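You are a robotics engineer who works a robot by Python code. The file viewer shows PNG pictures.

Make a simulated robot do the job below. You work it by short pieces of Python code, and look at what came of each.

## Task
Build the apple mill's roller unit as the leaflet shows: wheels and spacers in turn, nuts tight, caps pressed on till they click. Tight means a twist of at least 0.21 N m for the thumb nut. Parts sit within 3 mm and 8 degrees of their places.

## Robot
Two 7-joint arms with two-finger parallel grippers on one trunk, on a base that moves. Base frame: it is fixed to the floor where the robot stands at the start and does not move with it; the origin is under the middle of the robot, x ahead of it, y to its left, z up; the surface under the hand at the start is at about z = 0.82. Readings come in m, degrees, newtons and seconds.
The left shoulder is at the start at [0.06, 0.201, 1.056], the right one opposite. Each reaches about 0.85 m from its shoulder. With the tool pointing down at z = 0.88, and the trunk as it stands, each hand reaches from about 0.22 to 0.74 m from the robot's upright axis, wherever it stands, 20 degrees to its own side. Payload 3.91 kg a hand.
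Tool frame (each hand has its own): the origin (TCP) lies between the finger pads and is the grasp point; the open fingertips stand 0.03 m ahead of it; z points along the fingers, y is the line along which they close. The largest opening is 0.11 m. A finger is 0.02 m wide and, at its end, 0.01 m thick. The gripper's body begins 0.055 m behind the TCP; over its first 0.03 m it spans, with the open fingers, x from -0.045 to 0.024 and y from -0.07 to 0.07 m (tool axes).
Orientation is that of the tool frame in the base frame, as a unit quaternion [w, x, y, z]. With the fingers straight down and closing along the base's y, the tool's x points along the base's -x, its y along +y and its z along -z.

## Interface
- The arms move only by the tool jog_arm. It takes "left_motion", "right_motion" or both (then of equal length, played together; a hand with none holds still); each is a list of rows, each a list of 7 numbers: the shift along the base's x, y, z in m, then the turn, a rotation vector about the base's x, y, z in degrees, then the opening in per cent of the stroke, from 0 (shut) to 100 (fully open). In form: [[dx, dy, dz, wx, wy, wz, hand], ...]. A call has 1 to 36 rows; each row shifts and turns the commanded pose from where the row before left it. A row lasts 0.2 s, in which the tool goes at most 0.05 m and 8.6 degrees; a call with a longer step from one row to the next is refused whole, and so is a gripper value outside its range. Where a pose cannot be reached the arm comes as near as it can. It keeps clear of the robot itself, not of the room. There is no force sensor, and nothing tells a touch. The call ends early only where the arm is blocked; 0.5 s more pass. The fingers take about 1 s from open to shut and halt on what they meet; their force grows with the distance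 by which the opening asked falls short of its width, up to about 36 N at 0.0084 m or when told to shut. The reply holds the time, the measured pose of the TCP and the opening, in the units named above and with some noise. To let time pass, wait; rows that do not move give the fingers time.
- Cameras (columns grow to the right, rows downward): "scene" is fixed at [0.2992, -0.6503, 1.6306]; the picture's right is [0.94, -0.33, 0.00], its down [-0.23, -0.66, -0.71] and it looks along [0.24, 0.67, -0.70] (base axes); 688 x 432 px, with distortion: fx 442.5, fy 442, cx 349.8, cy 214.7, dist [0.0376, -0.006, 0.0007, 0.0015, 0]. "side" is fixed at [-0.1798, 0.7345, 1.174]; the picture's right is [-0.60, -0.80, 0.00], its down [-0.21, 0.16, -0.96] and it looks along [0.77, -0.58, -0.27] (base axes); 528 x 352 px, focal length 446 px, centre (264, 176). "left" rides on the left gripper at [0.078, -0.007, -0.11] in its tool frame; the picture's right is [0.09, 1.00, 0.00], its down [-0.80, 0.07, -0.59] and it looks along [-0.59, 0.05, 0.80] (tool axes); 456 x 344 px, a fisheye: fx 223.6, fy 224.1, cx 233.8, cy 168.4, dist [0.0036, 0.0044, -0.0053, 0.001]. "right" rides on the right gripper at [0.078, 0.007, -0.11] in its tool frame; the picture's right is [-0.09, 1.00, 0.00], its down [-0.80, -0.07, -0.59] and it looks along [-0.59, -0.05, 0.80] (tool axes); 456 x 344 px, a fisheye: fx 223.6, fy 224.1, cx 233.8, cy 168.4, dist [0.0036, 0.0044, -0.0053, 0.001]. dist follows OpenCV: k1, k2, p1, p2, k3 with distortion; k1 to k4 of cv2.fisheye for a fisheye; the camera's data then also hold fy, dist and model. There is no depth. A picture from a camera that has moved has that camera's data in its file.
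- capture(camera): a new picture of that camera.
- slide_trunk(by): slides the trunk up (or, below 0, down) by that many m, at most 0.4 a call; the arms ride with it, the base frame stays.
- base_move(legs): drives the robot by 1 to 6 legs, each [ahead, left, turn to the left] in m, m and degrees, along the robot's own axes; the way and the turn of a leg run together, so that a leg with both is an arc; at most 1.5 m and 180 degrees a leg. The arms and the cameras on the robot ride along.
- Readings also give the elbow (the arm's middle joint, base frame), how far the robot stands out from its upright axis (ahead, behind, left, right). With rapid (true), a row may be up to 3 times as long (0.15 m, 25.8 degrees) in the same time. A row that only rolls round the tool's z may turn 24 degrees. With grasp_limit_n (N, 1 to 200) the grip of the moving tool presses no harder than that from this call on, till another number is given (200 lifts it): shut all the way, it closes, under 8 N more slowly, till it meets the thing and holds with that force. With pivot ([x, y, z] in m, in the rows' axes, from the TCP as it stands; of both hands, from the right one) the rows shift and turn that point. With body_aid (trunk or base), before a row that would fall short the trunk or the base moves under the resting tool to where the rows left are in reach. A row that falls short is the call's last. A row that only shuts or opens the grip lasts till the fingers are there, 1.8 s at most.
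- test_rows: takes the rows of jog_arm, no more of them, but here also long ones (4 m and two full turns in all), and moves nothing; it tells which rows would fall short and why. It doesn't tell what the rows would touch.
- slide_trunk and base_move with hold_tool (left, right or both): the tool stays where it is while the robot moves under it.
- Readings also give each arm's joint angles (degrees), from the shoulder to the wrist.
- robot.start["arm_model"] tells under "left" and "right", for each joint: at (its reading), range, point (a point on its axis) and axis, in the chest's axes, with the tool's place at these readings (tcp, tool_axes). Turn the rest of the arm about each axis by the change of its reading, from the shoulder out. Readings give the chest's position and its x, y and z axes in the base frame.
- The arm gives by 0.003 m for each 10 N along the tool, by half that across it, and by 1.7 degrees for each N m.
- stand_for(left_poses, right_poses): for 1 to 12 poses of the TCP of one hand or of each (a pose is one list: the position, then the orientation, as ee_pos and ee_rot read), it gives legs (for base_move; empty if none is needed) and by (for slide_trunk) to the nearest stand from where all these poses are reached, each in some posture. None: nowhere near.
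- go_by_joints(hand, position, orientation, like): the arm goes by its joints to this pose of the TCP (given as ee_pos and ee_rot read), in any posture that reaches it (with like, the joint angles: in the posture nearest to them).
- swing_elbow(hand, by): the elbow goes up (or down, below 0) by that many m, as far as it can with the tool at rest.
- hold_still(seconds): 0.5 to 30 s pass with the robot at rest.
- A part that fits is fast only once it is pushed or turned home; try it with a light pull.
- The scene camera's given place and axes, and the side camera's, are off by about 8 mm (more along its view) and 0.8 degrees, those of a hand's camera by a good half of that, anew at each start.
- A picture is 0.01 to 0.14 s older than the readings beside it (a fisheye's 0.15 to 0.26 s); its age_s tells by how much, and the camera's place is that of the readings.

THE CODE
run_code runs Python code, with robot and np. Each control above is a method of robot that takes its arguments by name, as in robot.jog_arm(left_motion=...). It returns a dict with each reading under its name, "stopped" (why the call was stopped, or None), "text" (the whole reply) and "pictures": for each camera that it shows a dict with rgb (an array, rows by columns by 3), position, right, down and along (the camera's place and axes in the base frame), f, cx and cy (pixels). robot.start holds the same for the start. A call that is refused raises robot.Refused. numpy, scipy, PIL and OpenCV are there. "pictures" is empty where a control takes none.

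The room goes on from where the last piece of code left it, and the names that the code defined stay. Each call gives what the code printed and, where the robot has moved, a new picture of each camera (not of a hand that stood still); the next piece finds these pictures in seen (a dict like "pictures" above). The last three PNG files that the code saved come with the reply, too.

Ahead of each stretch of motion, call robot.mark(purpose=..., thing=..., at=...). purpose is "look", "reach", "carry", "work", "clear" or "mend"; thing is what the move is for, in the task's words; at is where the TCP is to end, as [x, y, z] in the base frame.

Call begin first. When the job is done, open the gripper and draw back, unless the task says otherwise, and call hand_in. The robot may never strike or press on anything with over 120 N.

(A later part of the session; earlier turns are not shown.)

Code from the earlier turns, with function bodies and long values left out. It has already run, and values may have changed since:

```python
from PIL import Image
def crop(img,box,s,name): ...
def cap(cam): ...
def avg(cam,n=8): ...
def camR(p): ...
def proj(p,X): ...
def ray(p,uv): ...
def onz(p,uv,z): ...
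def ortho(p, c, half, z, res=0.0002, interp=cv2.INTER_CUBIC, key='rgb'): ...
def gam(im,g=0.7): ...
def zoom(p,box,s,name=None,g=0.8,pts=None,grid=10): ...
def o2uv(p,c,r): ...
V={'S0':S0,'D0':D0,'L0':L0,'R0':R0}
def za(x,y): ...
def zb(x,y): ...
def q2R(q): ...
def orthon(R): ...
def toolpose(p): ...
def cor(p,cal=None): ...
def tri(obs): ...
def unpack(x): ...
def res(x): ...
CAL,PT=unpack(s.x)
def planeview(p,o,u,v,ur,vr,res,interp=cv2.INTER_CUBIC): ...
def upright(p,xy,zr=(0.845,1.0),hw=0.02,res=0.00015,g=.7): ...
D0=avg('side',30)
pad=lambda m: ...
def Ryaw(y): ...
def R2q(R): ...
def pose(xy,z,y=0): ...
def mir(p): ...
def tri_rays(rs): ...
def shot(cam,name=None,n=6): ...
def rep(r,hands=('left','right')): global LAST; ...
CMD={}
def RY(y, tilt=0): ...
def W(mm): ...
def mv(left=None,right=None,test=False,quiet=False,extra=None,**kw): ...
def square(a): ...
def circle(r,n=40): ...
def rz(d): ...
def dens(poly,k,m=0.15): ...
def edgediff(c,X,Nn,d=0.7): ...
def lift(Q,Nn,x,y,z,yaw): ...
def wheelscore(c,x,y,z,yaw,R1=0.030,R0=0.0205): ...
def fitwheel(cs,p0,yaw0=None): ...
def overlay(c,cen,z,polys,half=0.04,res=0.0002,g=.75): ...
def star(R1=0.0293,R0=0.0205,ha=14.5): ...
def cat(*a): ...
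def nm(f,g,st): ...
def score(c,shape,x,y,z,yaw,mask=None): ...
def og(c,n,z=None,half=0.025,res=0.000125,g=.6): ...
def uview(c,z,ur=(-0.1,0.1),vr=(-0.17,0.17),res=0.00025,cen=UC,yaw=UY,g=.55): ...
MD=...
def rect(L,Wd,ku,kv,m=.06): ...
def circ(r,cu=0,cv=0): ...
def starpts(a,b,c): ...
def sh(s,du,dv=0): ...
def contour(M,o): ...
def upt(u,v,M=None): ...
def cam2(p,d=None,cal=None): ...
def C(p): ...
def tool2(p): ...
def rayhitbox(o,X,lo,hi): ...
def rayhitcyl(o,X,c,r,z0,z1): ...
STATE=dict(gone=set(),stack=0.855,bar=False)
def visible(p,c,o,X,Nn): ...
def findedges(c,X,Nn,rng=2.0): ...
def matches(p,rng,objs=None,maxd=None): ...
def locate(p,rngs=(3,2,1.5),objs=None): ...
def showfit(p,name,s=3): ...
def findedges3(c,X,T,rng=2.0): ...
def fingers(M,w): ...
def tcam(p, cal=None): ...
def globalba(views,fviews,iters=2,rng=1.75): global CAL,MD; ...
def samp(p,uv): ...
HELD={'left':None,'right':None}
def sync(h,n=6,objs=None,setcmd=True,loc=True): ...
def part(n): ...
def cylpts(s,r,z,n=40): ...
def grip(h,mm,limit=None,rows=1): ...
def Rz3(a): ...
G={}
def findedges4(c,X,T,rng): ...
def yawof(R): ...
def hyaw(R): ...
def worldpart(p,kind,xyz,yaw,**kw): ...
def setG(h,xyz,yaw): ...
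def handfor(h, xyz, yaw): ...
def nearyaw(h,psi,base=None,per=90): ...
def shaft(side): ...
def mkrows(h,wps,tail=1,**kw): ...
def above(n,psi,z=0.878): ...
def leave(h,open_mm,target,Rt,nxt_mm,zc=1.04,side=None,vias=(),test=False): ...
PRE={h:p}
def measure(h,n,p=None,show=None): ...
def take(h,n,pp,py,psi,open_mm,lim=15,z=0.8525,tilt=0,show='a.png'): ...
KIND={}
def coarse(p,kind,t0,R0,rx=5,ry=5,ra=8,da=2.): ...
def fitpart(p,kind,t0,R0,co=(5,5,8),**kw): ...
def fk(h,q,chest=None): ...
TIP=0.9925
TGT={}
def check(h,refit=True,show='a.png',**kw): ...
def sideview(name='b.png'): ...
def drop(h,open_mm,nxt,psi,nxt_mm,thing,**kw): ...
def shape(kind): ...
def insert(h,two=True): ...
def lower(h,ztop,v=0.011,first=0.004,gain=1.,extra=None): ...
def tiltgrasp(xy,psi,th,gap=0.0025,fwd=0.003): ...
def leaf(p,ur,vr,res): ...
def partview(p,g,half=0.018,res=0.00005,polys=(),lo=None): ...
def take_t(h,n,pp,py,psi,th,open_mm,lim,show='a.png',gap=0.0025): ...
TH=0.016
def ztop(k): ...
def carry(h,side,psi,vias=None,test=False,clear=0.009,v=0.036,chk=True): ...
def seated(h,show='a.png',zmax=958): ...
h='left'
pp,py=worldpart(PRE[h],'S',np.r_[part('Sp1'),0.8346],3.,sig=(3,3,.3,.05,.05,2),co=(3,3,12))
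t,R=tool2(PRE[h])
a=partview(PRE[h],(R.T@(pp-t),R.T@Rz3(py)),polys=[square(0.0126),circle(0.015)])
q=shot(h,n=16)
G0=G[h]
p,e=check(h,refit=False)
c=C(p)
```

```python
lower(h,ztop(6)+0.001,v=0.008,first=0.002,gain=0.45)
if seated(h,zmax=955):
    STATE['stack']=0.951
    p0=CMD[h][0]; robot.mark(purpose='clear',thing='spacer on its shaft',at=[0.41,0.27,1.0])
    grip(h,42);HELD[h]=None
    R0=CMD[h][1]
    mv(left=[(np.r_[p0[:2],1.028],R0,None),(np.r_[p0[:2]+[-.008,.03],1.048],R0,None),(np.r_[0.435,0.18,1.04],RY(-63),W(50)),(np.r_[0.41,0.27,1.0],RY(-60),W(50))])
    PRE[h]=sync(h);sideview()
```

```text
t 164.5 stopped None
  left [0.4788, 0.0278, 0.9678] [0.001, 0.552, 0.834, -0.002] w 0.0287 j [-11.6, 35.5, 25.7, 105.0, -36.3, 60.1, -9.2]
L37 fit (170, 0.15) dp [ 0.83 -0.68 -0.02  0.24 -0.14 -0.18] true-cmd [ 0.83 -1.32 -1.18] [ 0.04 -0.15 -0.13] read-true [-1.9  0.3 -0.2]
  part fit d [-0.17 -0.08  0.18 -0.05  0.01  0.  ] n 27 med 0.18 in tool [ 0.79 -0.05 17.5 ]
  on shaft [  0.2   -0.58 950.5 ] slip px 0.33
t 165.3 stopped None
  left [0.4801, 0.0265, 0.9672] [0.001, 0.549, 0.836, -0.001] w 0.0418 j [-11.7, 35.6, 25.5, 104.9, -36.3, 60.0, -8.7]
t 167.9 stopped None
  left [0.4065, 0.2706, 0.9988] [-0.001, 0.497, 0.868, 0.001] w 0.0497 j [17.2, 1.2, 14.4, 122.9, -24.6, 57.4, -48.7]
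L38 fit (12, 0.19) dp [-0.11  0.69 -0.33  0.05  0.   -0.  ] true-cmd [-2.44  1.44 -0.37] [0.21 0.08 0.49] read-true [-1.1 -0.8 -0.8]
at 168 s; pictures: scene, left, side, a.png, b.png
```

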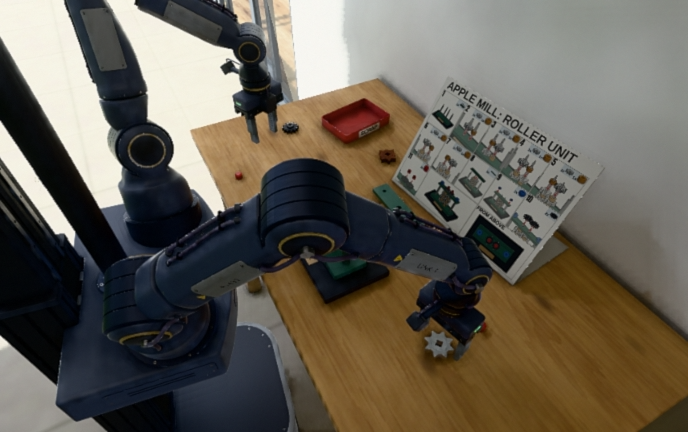

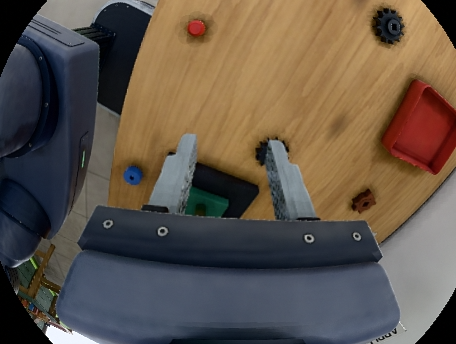

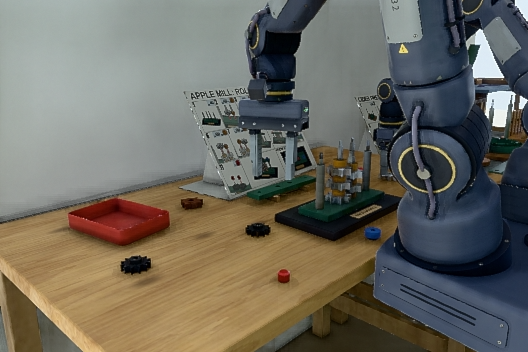

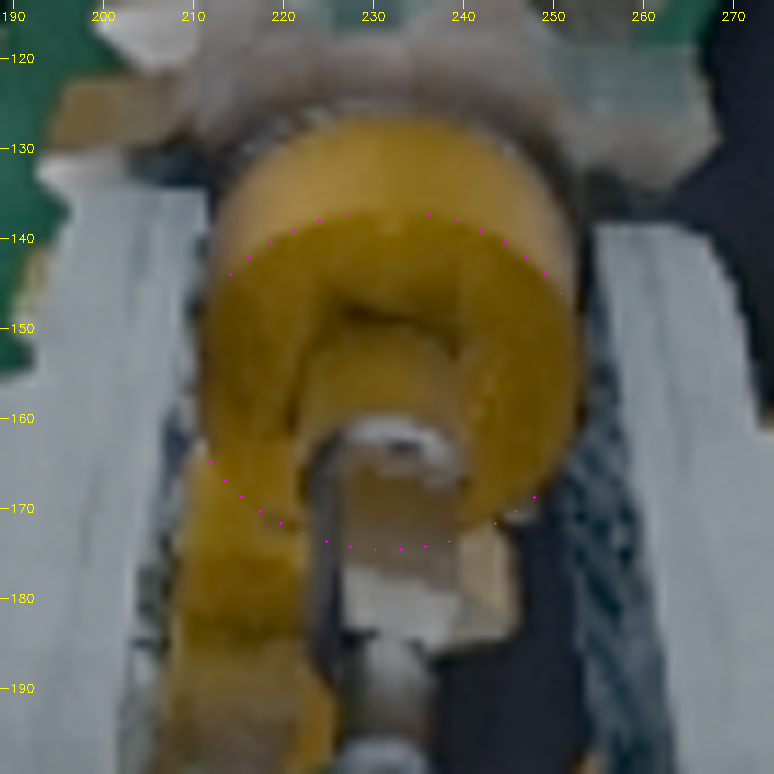

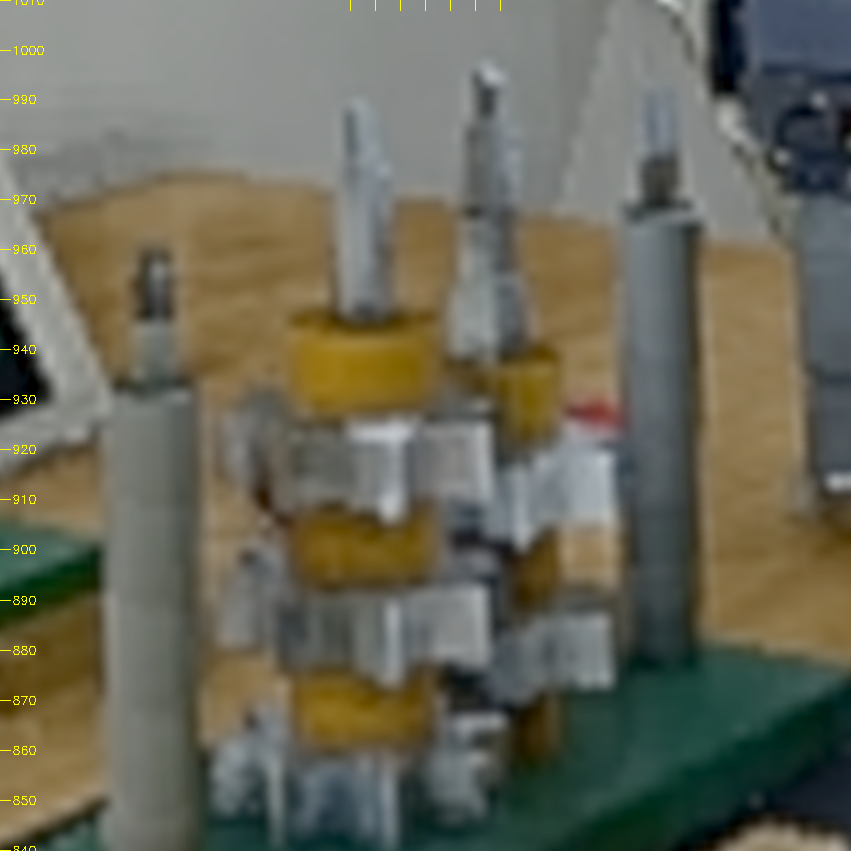

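```python
h='right';PRE[h]=sync(h)
pp,py=measure(h,'W6')
take(h,'W6',pp,py,py-22.5,70,lim=26,show='c.png')
p,e=carry(h,'R',85,v=0.04)
lower(h,0.968+TH,gain=0.7,first=0.005); p,e=check(h,refit=False)
```

```text
R33 fit (67, 0.13) dp [-0.01 -0.56  0.87  0.07 -0.03 -0.12] true-cmd [ 0.62 -0.69 -0.9 ] [-0.1  -0.11  0.03] read-true [1.4 0.3 0.6]
  coarse [-0.1 -0.1  0. ] -0.0
  part fit d [ 0.24 -0.04 -0.04  0.    0.   -0.21] n 100 med 0.13 in tool [ 1.76 -0.76 37.06]
W6 [ 0.6085 -0.3168  0.8346] 44.99585088942484
t 170.7 stopped None
  right [0.609, -0.3176, 0.851] [-0.002, -0.194, 0.981, -0.001] w 0.0536 j [7.8, 45.3, -8.1, 84.5, -19.2, 47.5, -23.0]
R34 fit None dp [0. 0. 0. 0. 0. 0.] true-cmd [-0.   -0.46 -2.01] [-0.27  0.23  0.08] read-true [ 0.5 -0.4  0.5]
  coarse [ 0.6 -0.1  0. ] -0.0
  part fit d [ 0.2  -0.19  0.28  0.11 -0.16 -0.34] n 90 med 0.14 in tool [-0.85  0.04 17.66]
  in-hand yaw 22.156220157050562
psi 76.9865062296277
t 174.0 stopped None
  right [0.4858, -0.0179, 1.0341] [-0.002, -0.623, 0.782, 0.0] w 0.0536 j [-25.5, 30.0, 12.0, 96.8, -23.8, 68.1, -28.8]
R35 fit (170, 0.13) dp [-0.24 -0.27  0.25 -0.04  0.01  0.02] true-cmd [ 0.26  0.02 -0.78] [0.15 0.26 0.06] read-true [-1.8 -0.3 -0.3]
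  part fit d [-1.2   0.47  0.39 -0.18 -0.72  0.08] n 90 med 0.25 in tool [ 0.44  0.02 17.27]
  part-shaft [  -0.09   -1.2  1017.11] yaw err 0.15 tilt [ 0.003 -0.016]
t 175.6 stopped None
  right [0.4853, -0.015, 1.0004] [-0.001, -0.622, 0.783, -0.008] w 0.0536 j [-25.5, 32.6, 10.8, 99.8, -26.0, 62.9, -26.8]
R36 fit (173, 0.12) dp [-0.74 -1.34  0.57  0.06  0.08  0.03] true-cmd [-0.26 -0.63  0.15] [ 0.2 -0.3  0.1] read-true [-2.   2.1 -1. ]
  part-shaft [ -0.2   -0.94 984.15] yaw err 0.1 tilt [-0.005 -0.003]
at 176 s; pictures: scene, right, side, c.png, a.png
```

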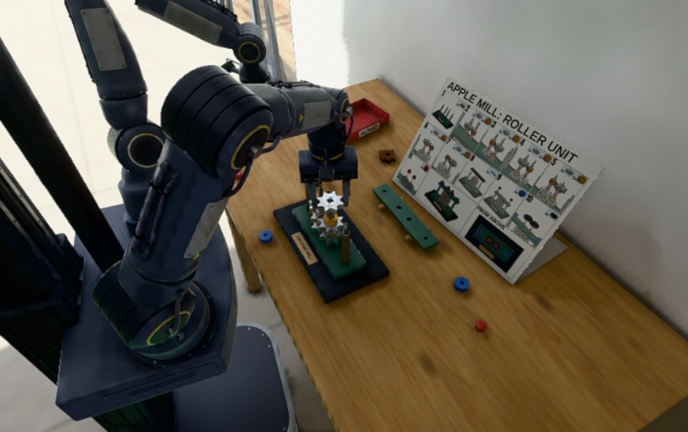

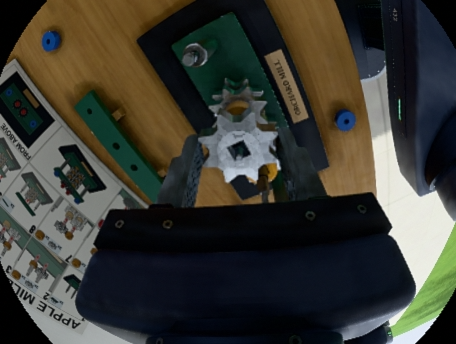

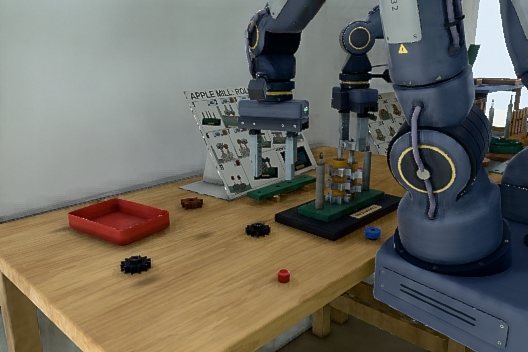

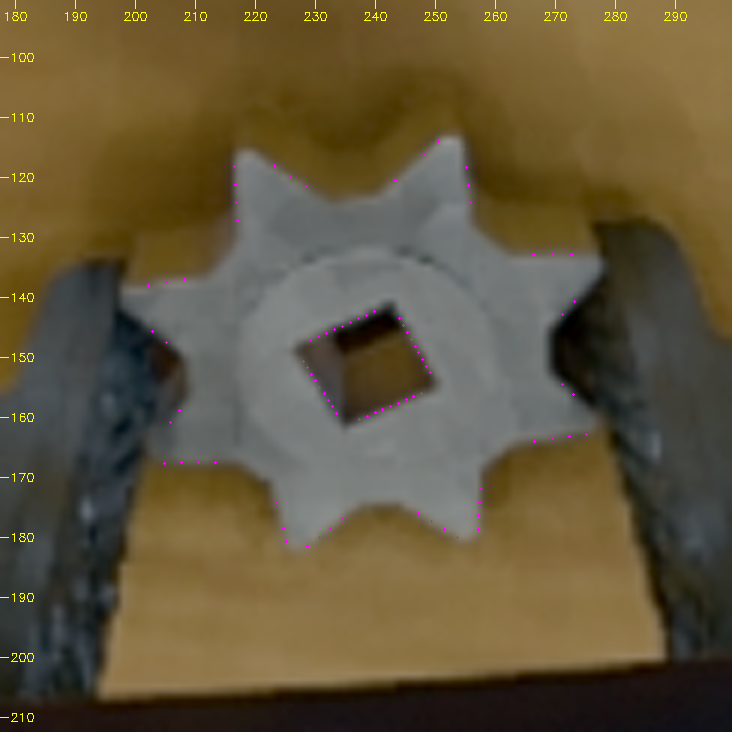

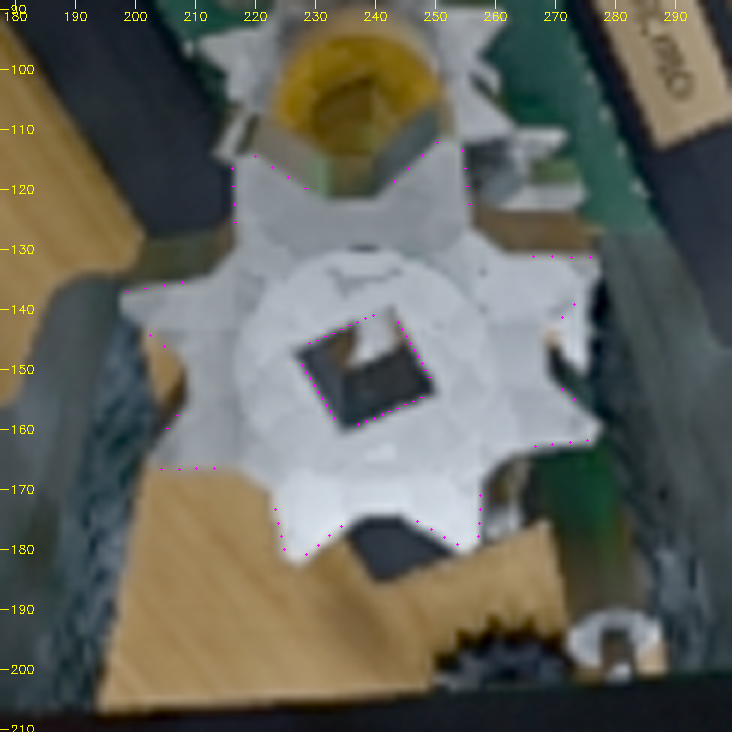

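```python
t,R=CMD[h][:2]
for q in (V['R35'],p):
    g=fitpart(q,'W',*G[h],co=None,rngs=(2,1.5,1.25),sig=(2,2,2,5,5,5),show='a.png',mask=lambda X,Xt,c:np.linalg.norm(X,axis=1)>(0.0125 if q is p else 0));print((t+R@g[0]-np.r_[shaft('R'),0])*1e3,(R@g[1])[:2,2])
```

```text
part fit d [ 0.16 -0.08 -0.2  -0.37 -2.01  0.08] n 89 med 0.14 in tool [ 0.26  0.   17.47]
[ -0.148   -0.763  983.9476] [-0.0058 -0.0391]
  part fit d [ 0.43 -0.2  -0.77 -0.2  -2.11  0.19] n 53 med 0.14 in tool [-0.05 -0.   18.03]
[ -0.0722  -0.4726 983.3777] [-0.0027 -0.0403]
at 176 s; pictures: a.png
```

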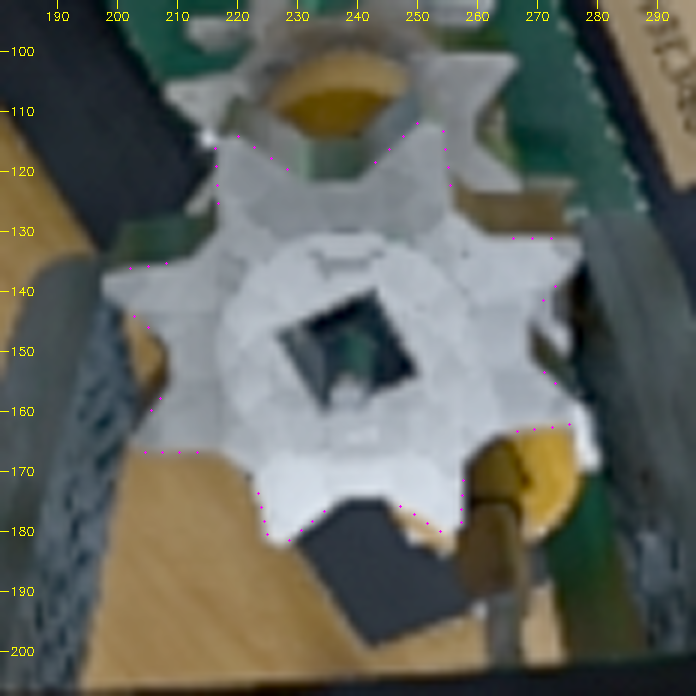

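```python
G[h]=g
lower(h,ztop(6)+0.001,v=0.008,first=0.003,gain=0.7)
if seated(h,zmax=955):
    bc=np.array([MD['Bx'],MD['By']])/1e3
    drop(h,66,(np.r_[bc,0.89],RY(99)),None,64,'top bar',vias=[(np.r_[0.60,0.003,1.03],RY(92),W(64))])
    showfit(PRE[h],'c.png')
```

```text
t 177.1 stopped None
  right [0.4872, -0.0149, 0.9717] [-0.017, -0.619, 0.785, -0.025] w 0.0536 j [-26.7, 36.6, 9.1, 100.7, -28.7, 60.3, -23.7]
R37 fit (165, 0.12) dp [-1.21 -0.97  0.76  0.08  0.03 -0.02] true-cmd [0.27 0.81 2.95] [-0.33 -0.01 -0.19] read-true [-0.5  0.4 -0.8]
  part fit d [ 0.   -0.01  0.03 -0.09  0.13 -0.11] n 52 med 0.13 in tool [-0.05 -0.01 18.01]
  on shaft [  0.26   0.57 954.48] slip px 0.03
t 178.5 stopped None
  right [0.4876, -0.015, 0.9714] [-0.018, -0.619, 0.785, -0.024] w 0.0656 j [-26.6, 36.7, 9.1, 100.6, -28.7, 60.3, -23.8]
t 181.5 stopped None
  right [0.6842, 0.017, 0.8868] [0.001, 0.761, -0.648, 0.0] w 0.0648 j [-17.0, 69.8, 11.7, 51.3, -31.5, 70.4, -63.7]
R38 fit (96, 0.22) dp [-0.74 -1.78  1.05  0.1  -0.1   0.01] true-cmd [ 1.45 -2.49 -2.55] [ 0.1  -0.13  0.2 ] read-true [-1.2  2.2 -0.7]
at 181 s; pictures: scene, right, side, a.png, b.png, c.png
```

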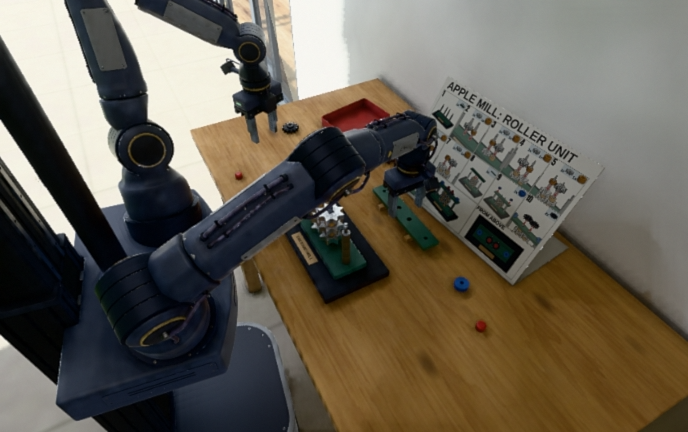

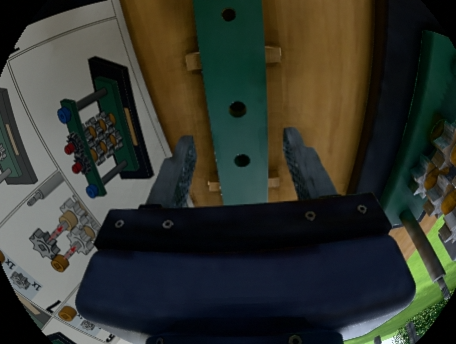

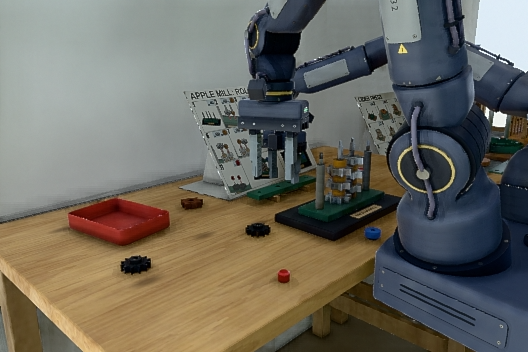

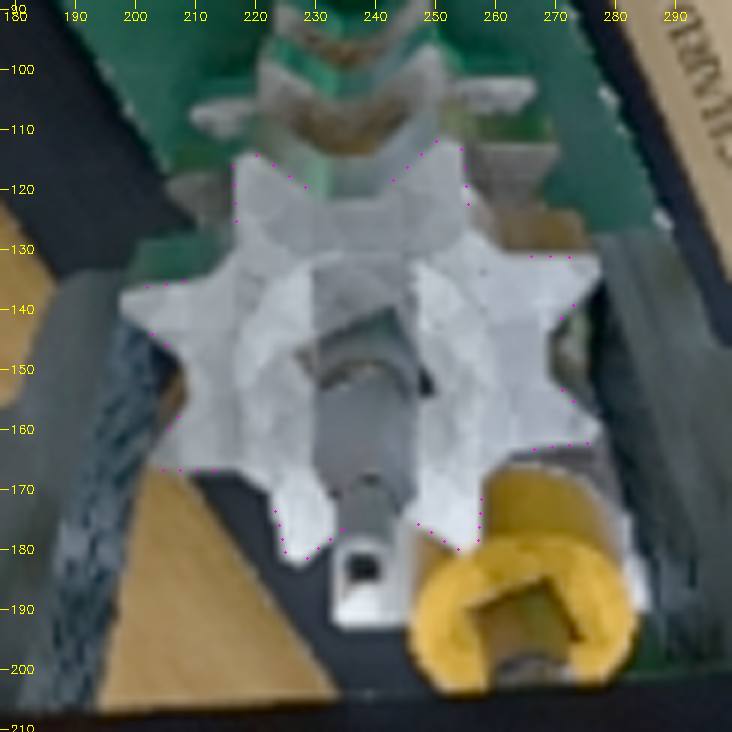

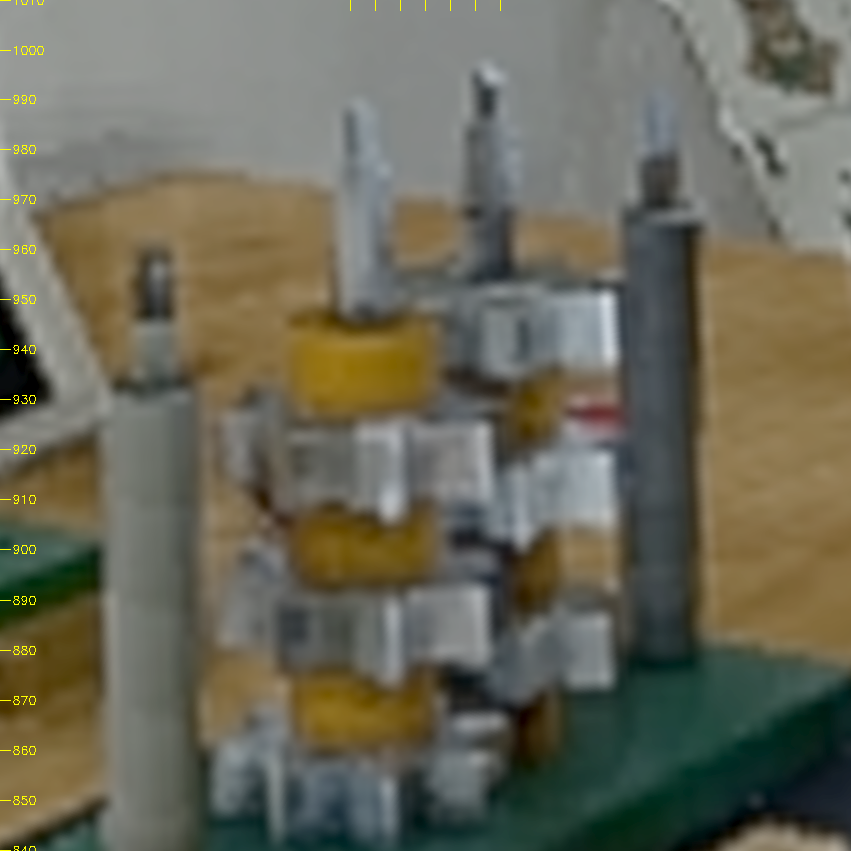

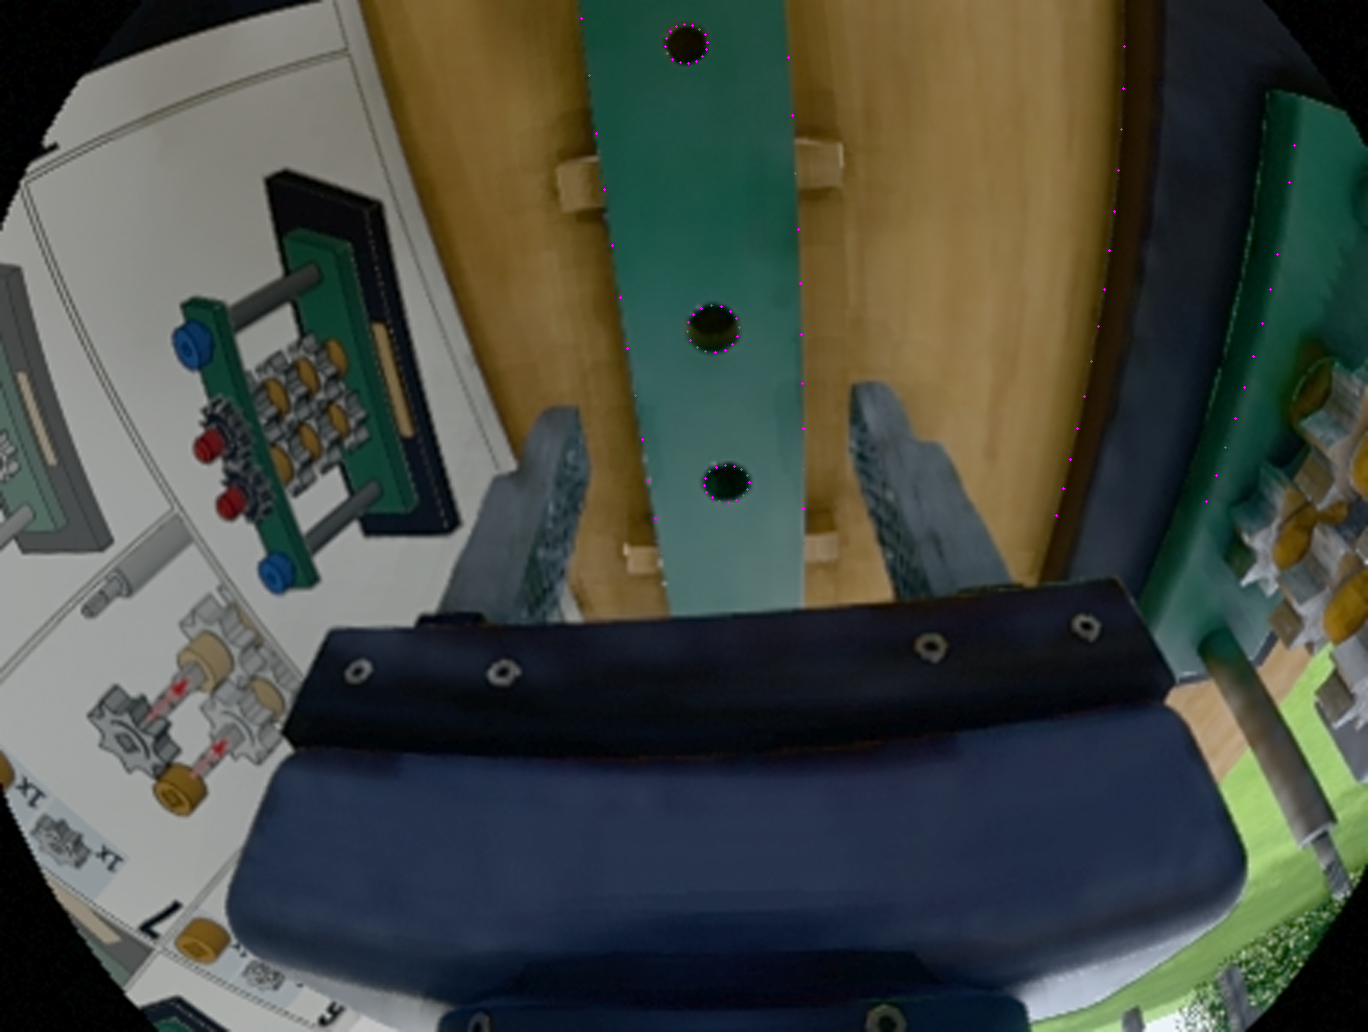

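```python
D=shot('side',n=20);c=C(D);pts=[]
for k in range(1,7):
    for s_ in 'LR':
        wheel=(k%2==1)==(s_=='L')
        if wheel: P_=(star(0.0295,0.0207,16)[1::3]@rz(MD['ua']).T+shaft(s_)); pts+=[proj(c,np.c_[P_,np.full(8,ztop(k)+z)])[2:5] for z in(-0.001,-0.015)]
        else: pts.append(proj(c,cylpts(shaft(s_),0.015,ztop(k),12))[3:7])
a=zoom(D,(315,135,380,210),12,pts=np.vstack(pts))
pr=shot('right',n=20);pr['dp']=PRE['right']['dp']
b=leaf(pr,(0.07,0.25),(0,0.18),0.0002)[:900]
Image.fromarray(np.hstack([a,b])).save('b.png')
def barshape():
    cc=circle(1,24); f=np.linspace(-108,108,55)
    Q,Nn=cat(*[(cc*r+[0,v],cc) for r,v in((MD['rh1'],MD['pS']),(MD['rh1'],-MD['pS']),(MD['rh2'],MD['sS']),(MD['rh2'],-MD['sS']))],*[(np.c_[np.full(55,s*MD['BW']/2),f],np.tile([s,0.],(55,1))) for s in(1,-1)])
    return np.c_[Q/1e3,np.zeros(len(Q))],np.c_[-Nn[:,1],Nn[:,0],np.zeros(len(Q))]
SHAPES={'B':barshape}
inimg=lambda X,Xt,c:(proj(c,Xt)[:,1]>4)
pp,py=worldpart(PRE[h],'B',np.r_[bc,MD['zB']/1e3],MD['Ba'],sig=(3,3,.5,.1,.1,2),co=None,mask=inimg);print(pp,py)
robot.mark(purpose='reach',thing='top bar',at=[float(pp[0]),float(pp[1]),0.8645])
mv(right=[(np.r_[pp[:2],0.878],RY(py+90),W(60)),(np.r_[pp[:2],0.8645],RY(py+90),W(58))],v=0.018,smooth=0.008)
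grip(h,0,32);STATE['gone']|={'Bt','Bh'};HELD[h]=((-.118,-.025,.017),(.118,.025,.034));KIND[h]='B'
setG(h,pp,py);G[h]=(G[h][0]*[1,0,1],G[h][1])
p=sync(h,setcmd=False,loc=False);G[h]=fitpart(p,'B',*G[h],co=(3,3,0),sig=(3,3,3,2,2,2),mask=inimg)
c=tcam(p);X,T=shape('B');zoom(p,(160,0,320,215),5,'a.png',pts=proj(c,G[h][0]+X@G[h][1].T),g=.6)
```

```text
part fit d [-0.01 -0.05  0.22 -0.04 -0.01  0.02] n 150 med 0.25 in tool [-2.58  1.15 42.09]
[0.6839 0.0173 0.8454] 9.044412977525782
t 182.9 stopped None
  right [0.6825, 0.0196, 0.8647] [0.002, 0.761, -0.648, 0.0] w 0.0626 j [-16.7, 71.6, 11.2, 52.1, -31.9, 68.0, -62.9]
t 183.7 stopped None
  right [0.6827, 0.0196, 0.8649] [0.003, 0.761, -0.648, 0.0] w 0.0437 j [-16.8, 71.7, 11.2, 51.9, -31.8, 68.3, -63.0]
R39 fit None dp [0. 0. 0. 0. 0. 0.] true-cmd [-0.91  1.23  0.01] [-0.16  0.27  0.07] read-true [-0.3  1.1  0.4]
  coarse [-0.2 -0.9  0. ] 0.0
  part fit d [ 0.13 -0.25 -0.23 -0.48 -0.87 -0.16] n 114 med 0.26 in tool [ 1.15  0.07 19.37]
at 184 s; pictures: scene, right, side, b.png, a.png
```

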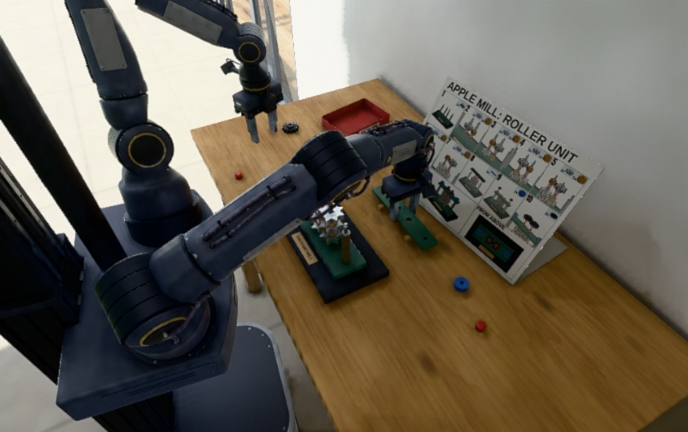

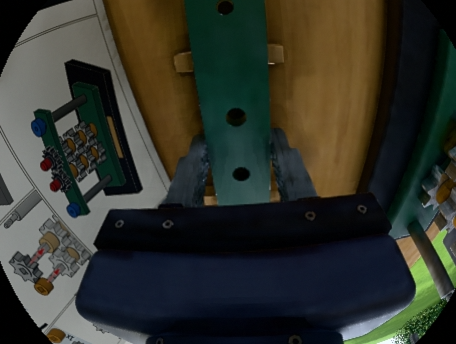

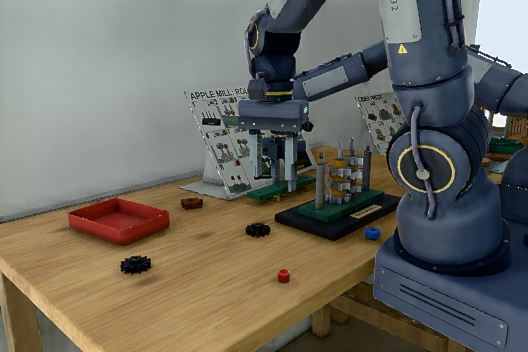

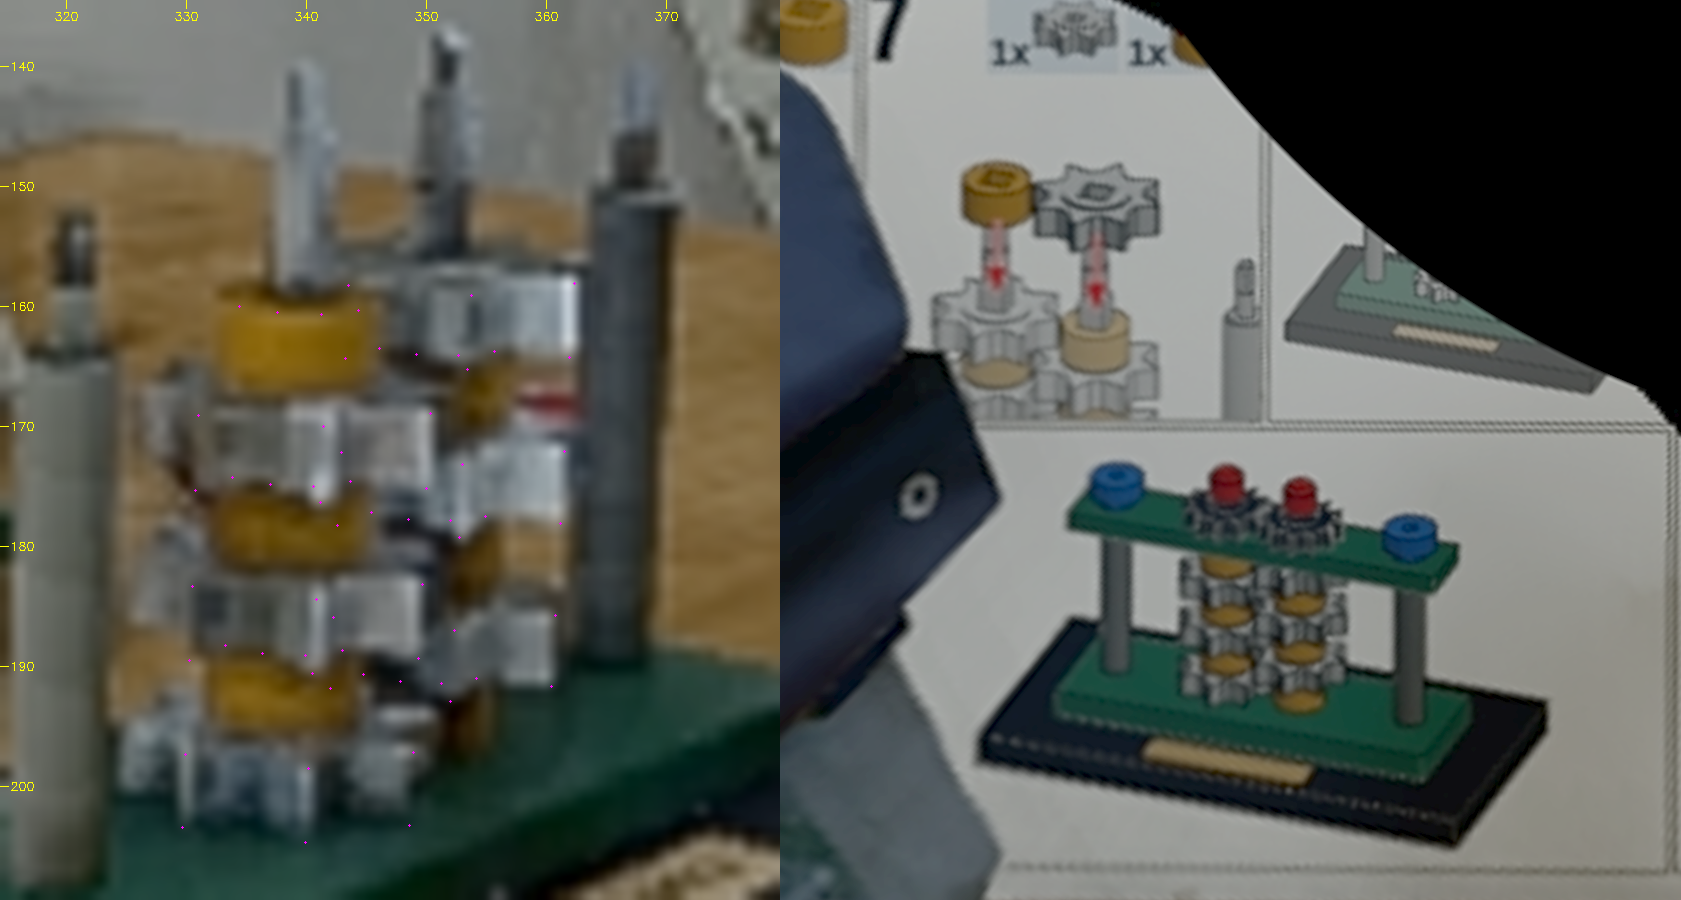

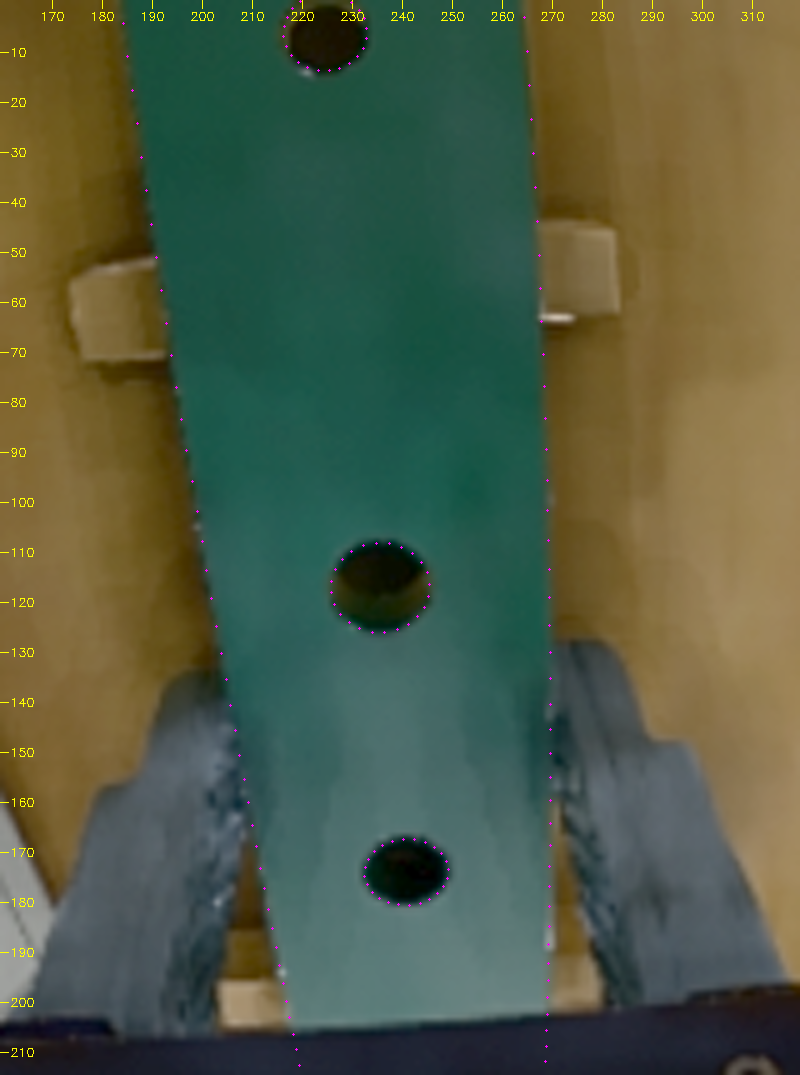

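```python
def go(h,wp,v=0.036,extra=None,**kw):
    rows,end=mkrows(h,wp,v=v,**kw); r0=np.array(rows[0]); a=np.r_[r0[:6]*.25,r0[6]];b=np.r_[r0[:6]*.75,r0[6]]
    r=robot.jog_arm(**{h+'_motion':[a.tolist(),b.tolist()]+rows[1:]},**(extra or {})); CMD[h]=end; rep(r,(h,)); return r
G[h]=(G[h][0],CMD[h][1].T@Rz3(py))
uc=upt(0,0);TGT[h]=(uc,MD['ua']);pt,Rt=handfor(h,np.r_[uc,TIP+0.012+0.008],MD['ua']);p0=CMD[h][0]
robot.mark(purpose='carry',thing='top bar onto posts and shafts',at=[float(pt[0]),float(pt[1]),0.983])
go(h,[(p0+[0,0,.05],None,None),(np.r_[0.625,0.013,1.02],Rt,None),(np.r_[0.565,0.01,1.05],Rt,None),(pt+[.012,0,.012],Rt,None),(pt,Rt,None)])
def barcheck(show='a.png'):
    p=sync(h);G[h]=fitpart(p,'B',*G[h],co=None,sig=(3,3,3,2,2,2),mask=inimg);t,R=CMD[h][:2];top=t+R@G[h][0];Rw=R@G[h][1]
    print('bar-unit',((top-np.r_[uc,0])*1e3).round(2),'yaw',round(yawof(Rw)-MD['ua'],2),'tilt',np.degrees(Rw[:2,2]).round(2),'ends',[((top+Rw@[0,s*MD['pS']/1e3,0]-np.r_[upt(0,s*MD['pS']),0])*1e3).round(2) for s in(1,-1)])
    c=tcam(p);X,T=shape('B');zoom(p,(160,0,320,215),5,show,pts=proj(c,G[h][0]+X@G[h][1].T),g=.6);return p
p=barcheck();showfit(p,'b.png')
```

```text
t 186.5 stopped None
  right [0.4808, 0.0105, 1.0287] [0.002, 0.761, -0.648, 0.0] w 0.0438 j [-26.0, 33.2, 16.0, 95.3, -25.7, 68.6, -45.7]
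R40 fit (46, 0.13) dp [ 1.99 -0.25  1.62 -0.01 -0.13  0.11] true-cmd [-0.62  2.91 -1.29] [-0.21  0.1   0.06] read-true [-2.3  0.5 -1.9]
  part fit d [ 0.01 -0.17  0.52 -0.85 -1.28 -0.17] n 108 med 0.19 in tool [ 1.32  0.06 18.85]
bar-unit [  -0.61    2.67 1011.73] yaw -0.09 tilt [-1.3   0.84] ends [array([  -0.43,    2.69, 1010.07]), array([  -0.79,    2.66, 1013.38])]
at 186 s; pictures: scene, right, side, a.png, b.png
```

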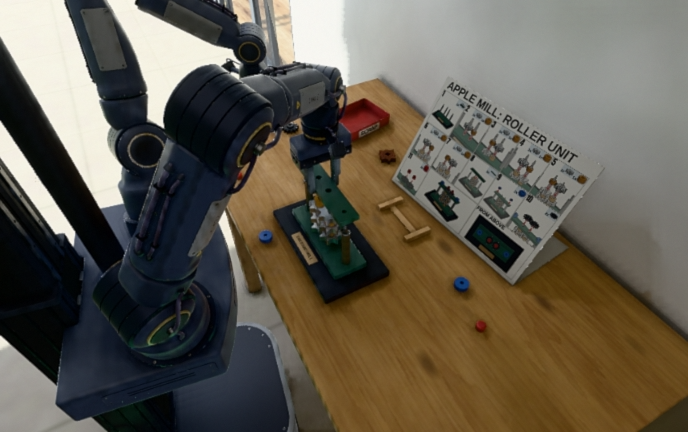

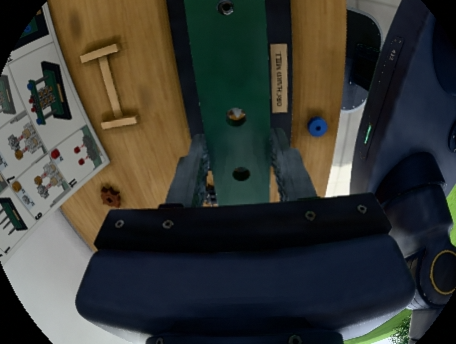

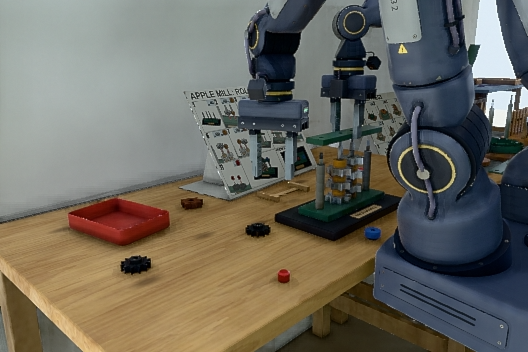

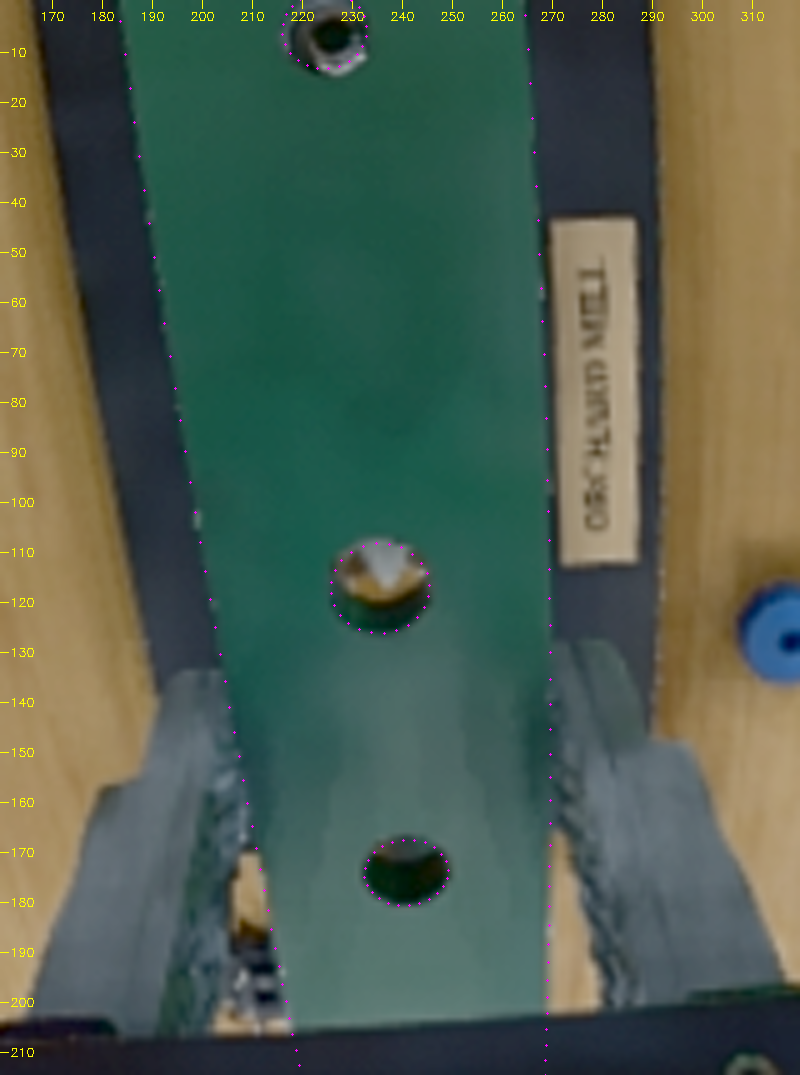

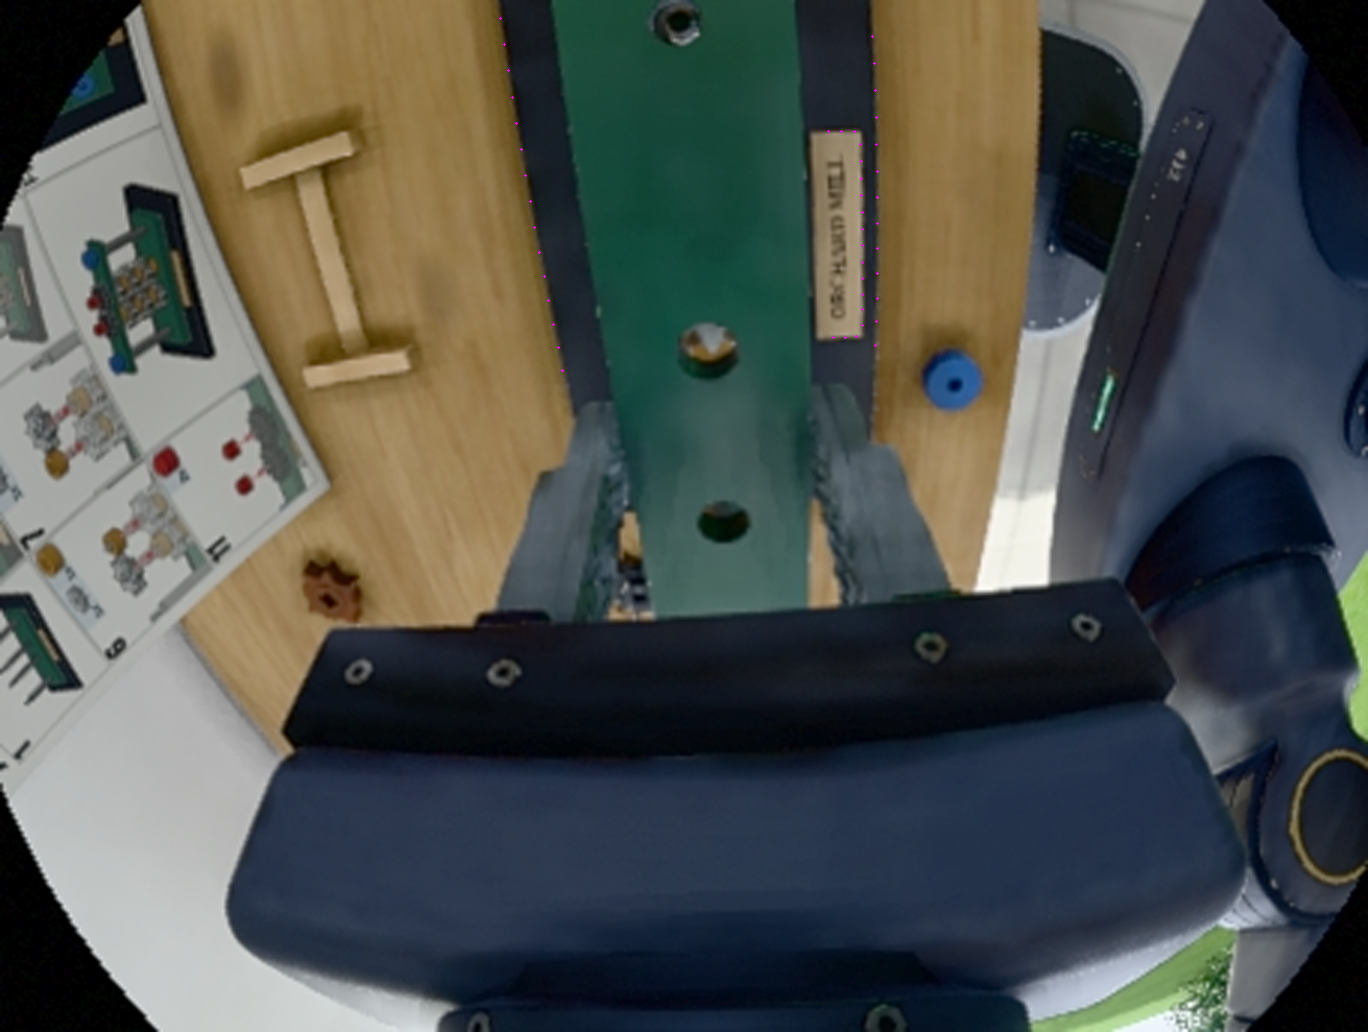

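```python
ims=[]
for k,n in (('L24','N1'),('L5','N1'),('R31','N1'),('R40','N1'),('R26','N2'),('R14','N2'),('R29','N2'),('R20','N2')):
    ims.append(gam(ortho(C(V[k]),PT[n]+[.0006,.0005,0],0.024,0.8378,0.00012),.6))
Image.fromarray(np.vstack([np.hstack(ims[:4]),np.hstack(ims[4:])])).save('a.png')
c=C(D0);Image.fromarray(np.hstack([upright(c,PT[n],zr=(0.81,0.85),hw=0.03,res=0.00012) for n in('N1','C1','G1')])).save('b.png')
```

```text
at 186 s; pictures: a.png, b.png
```

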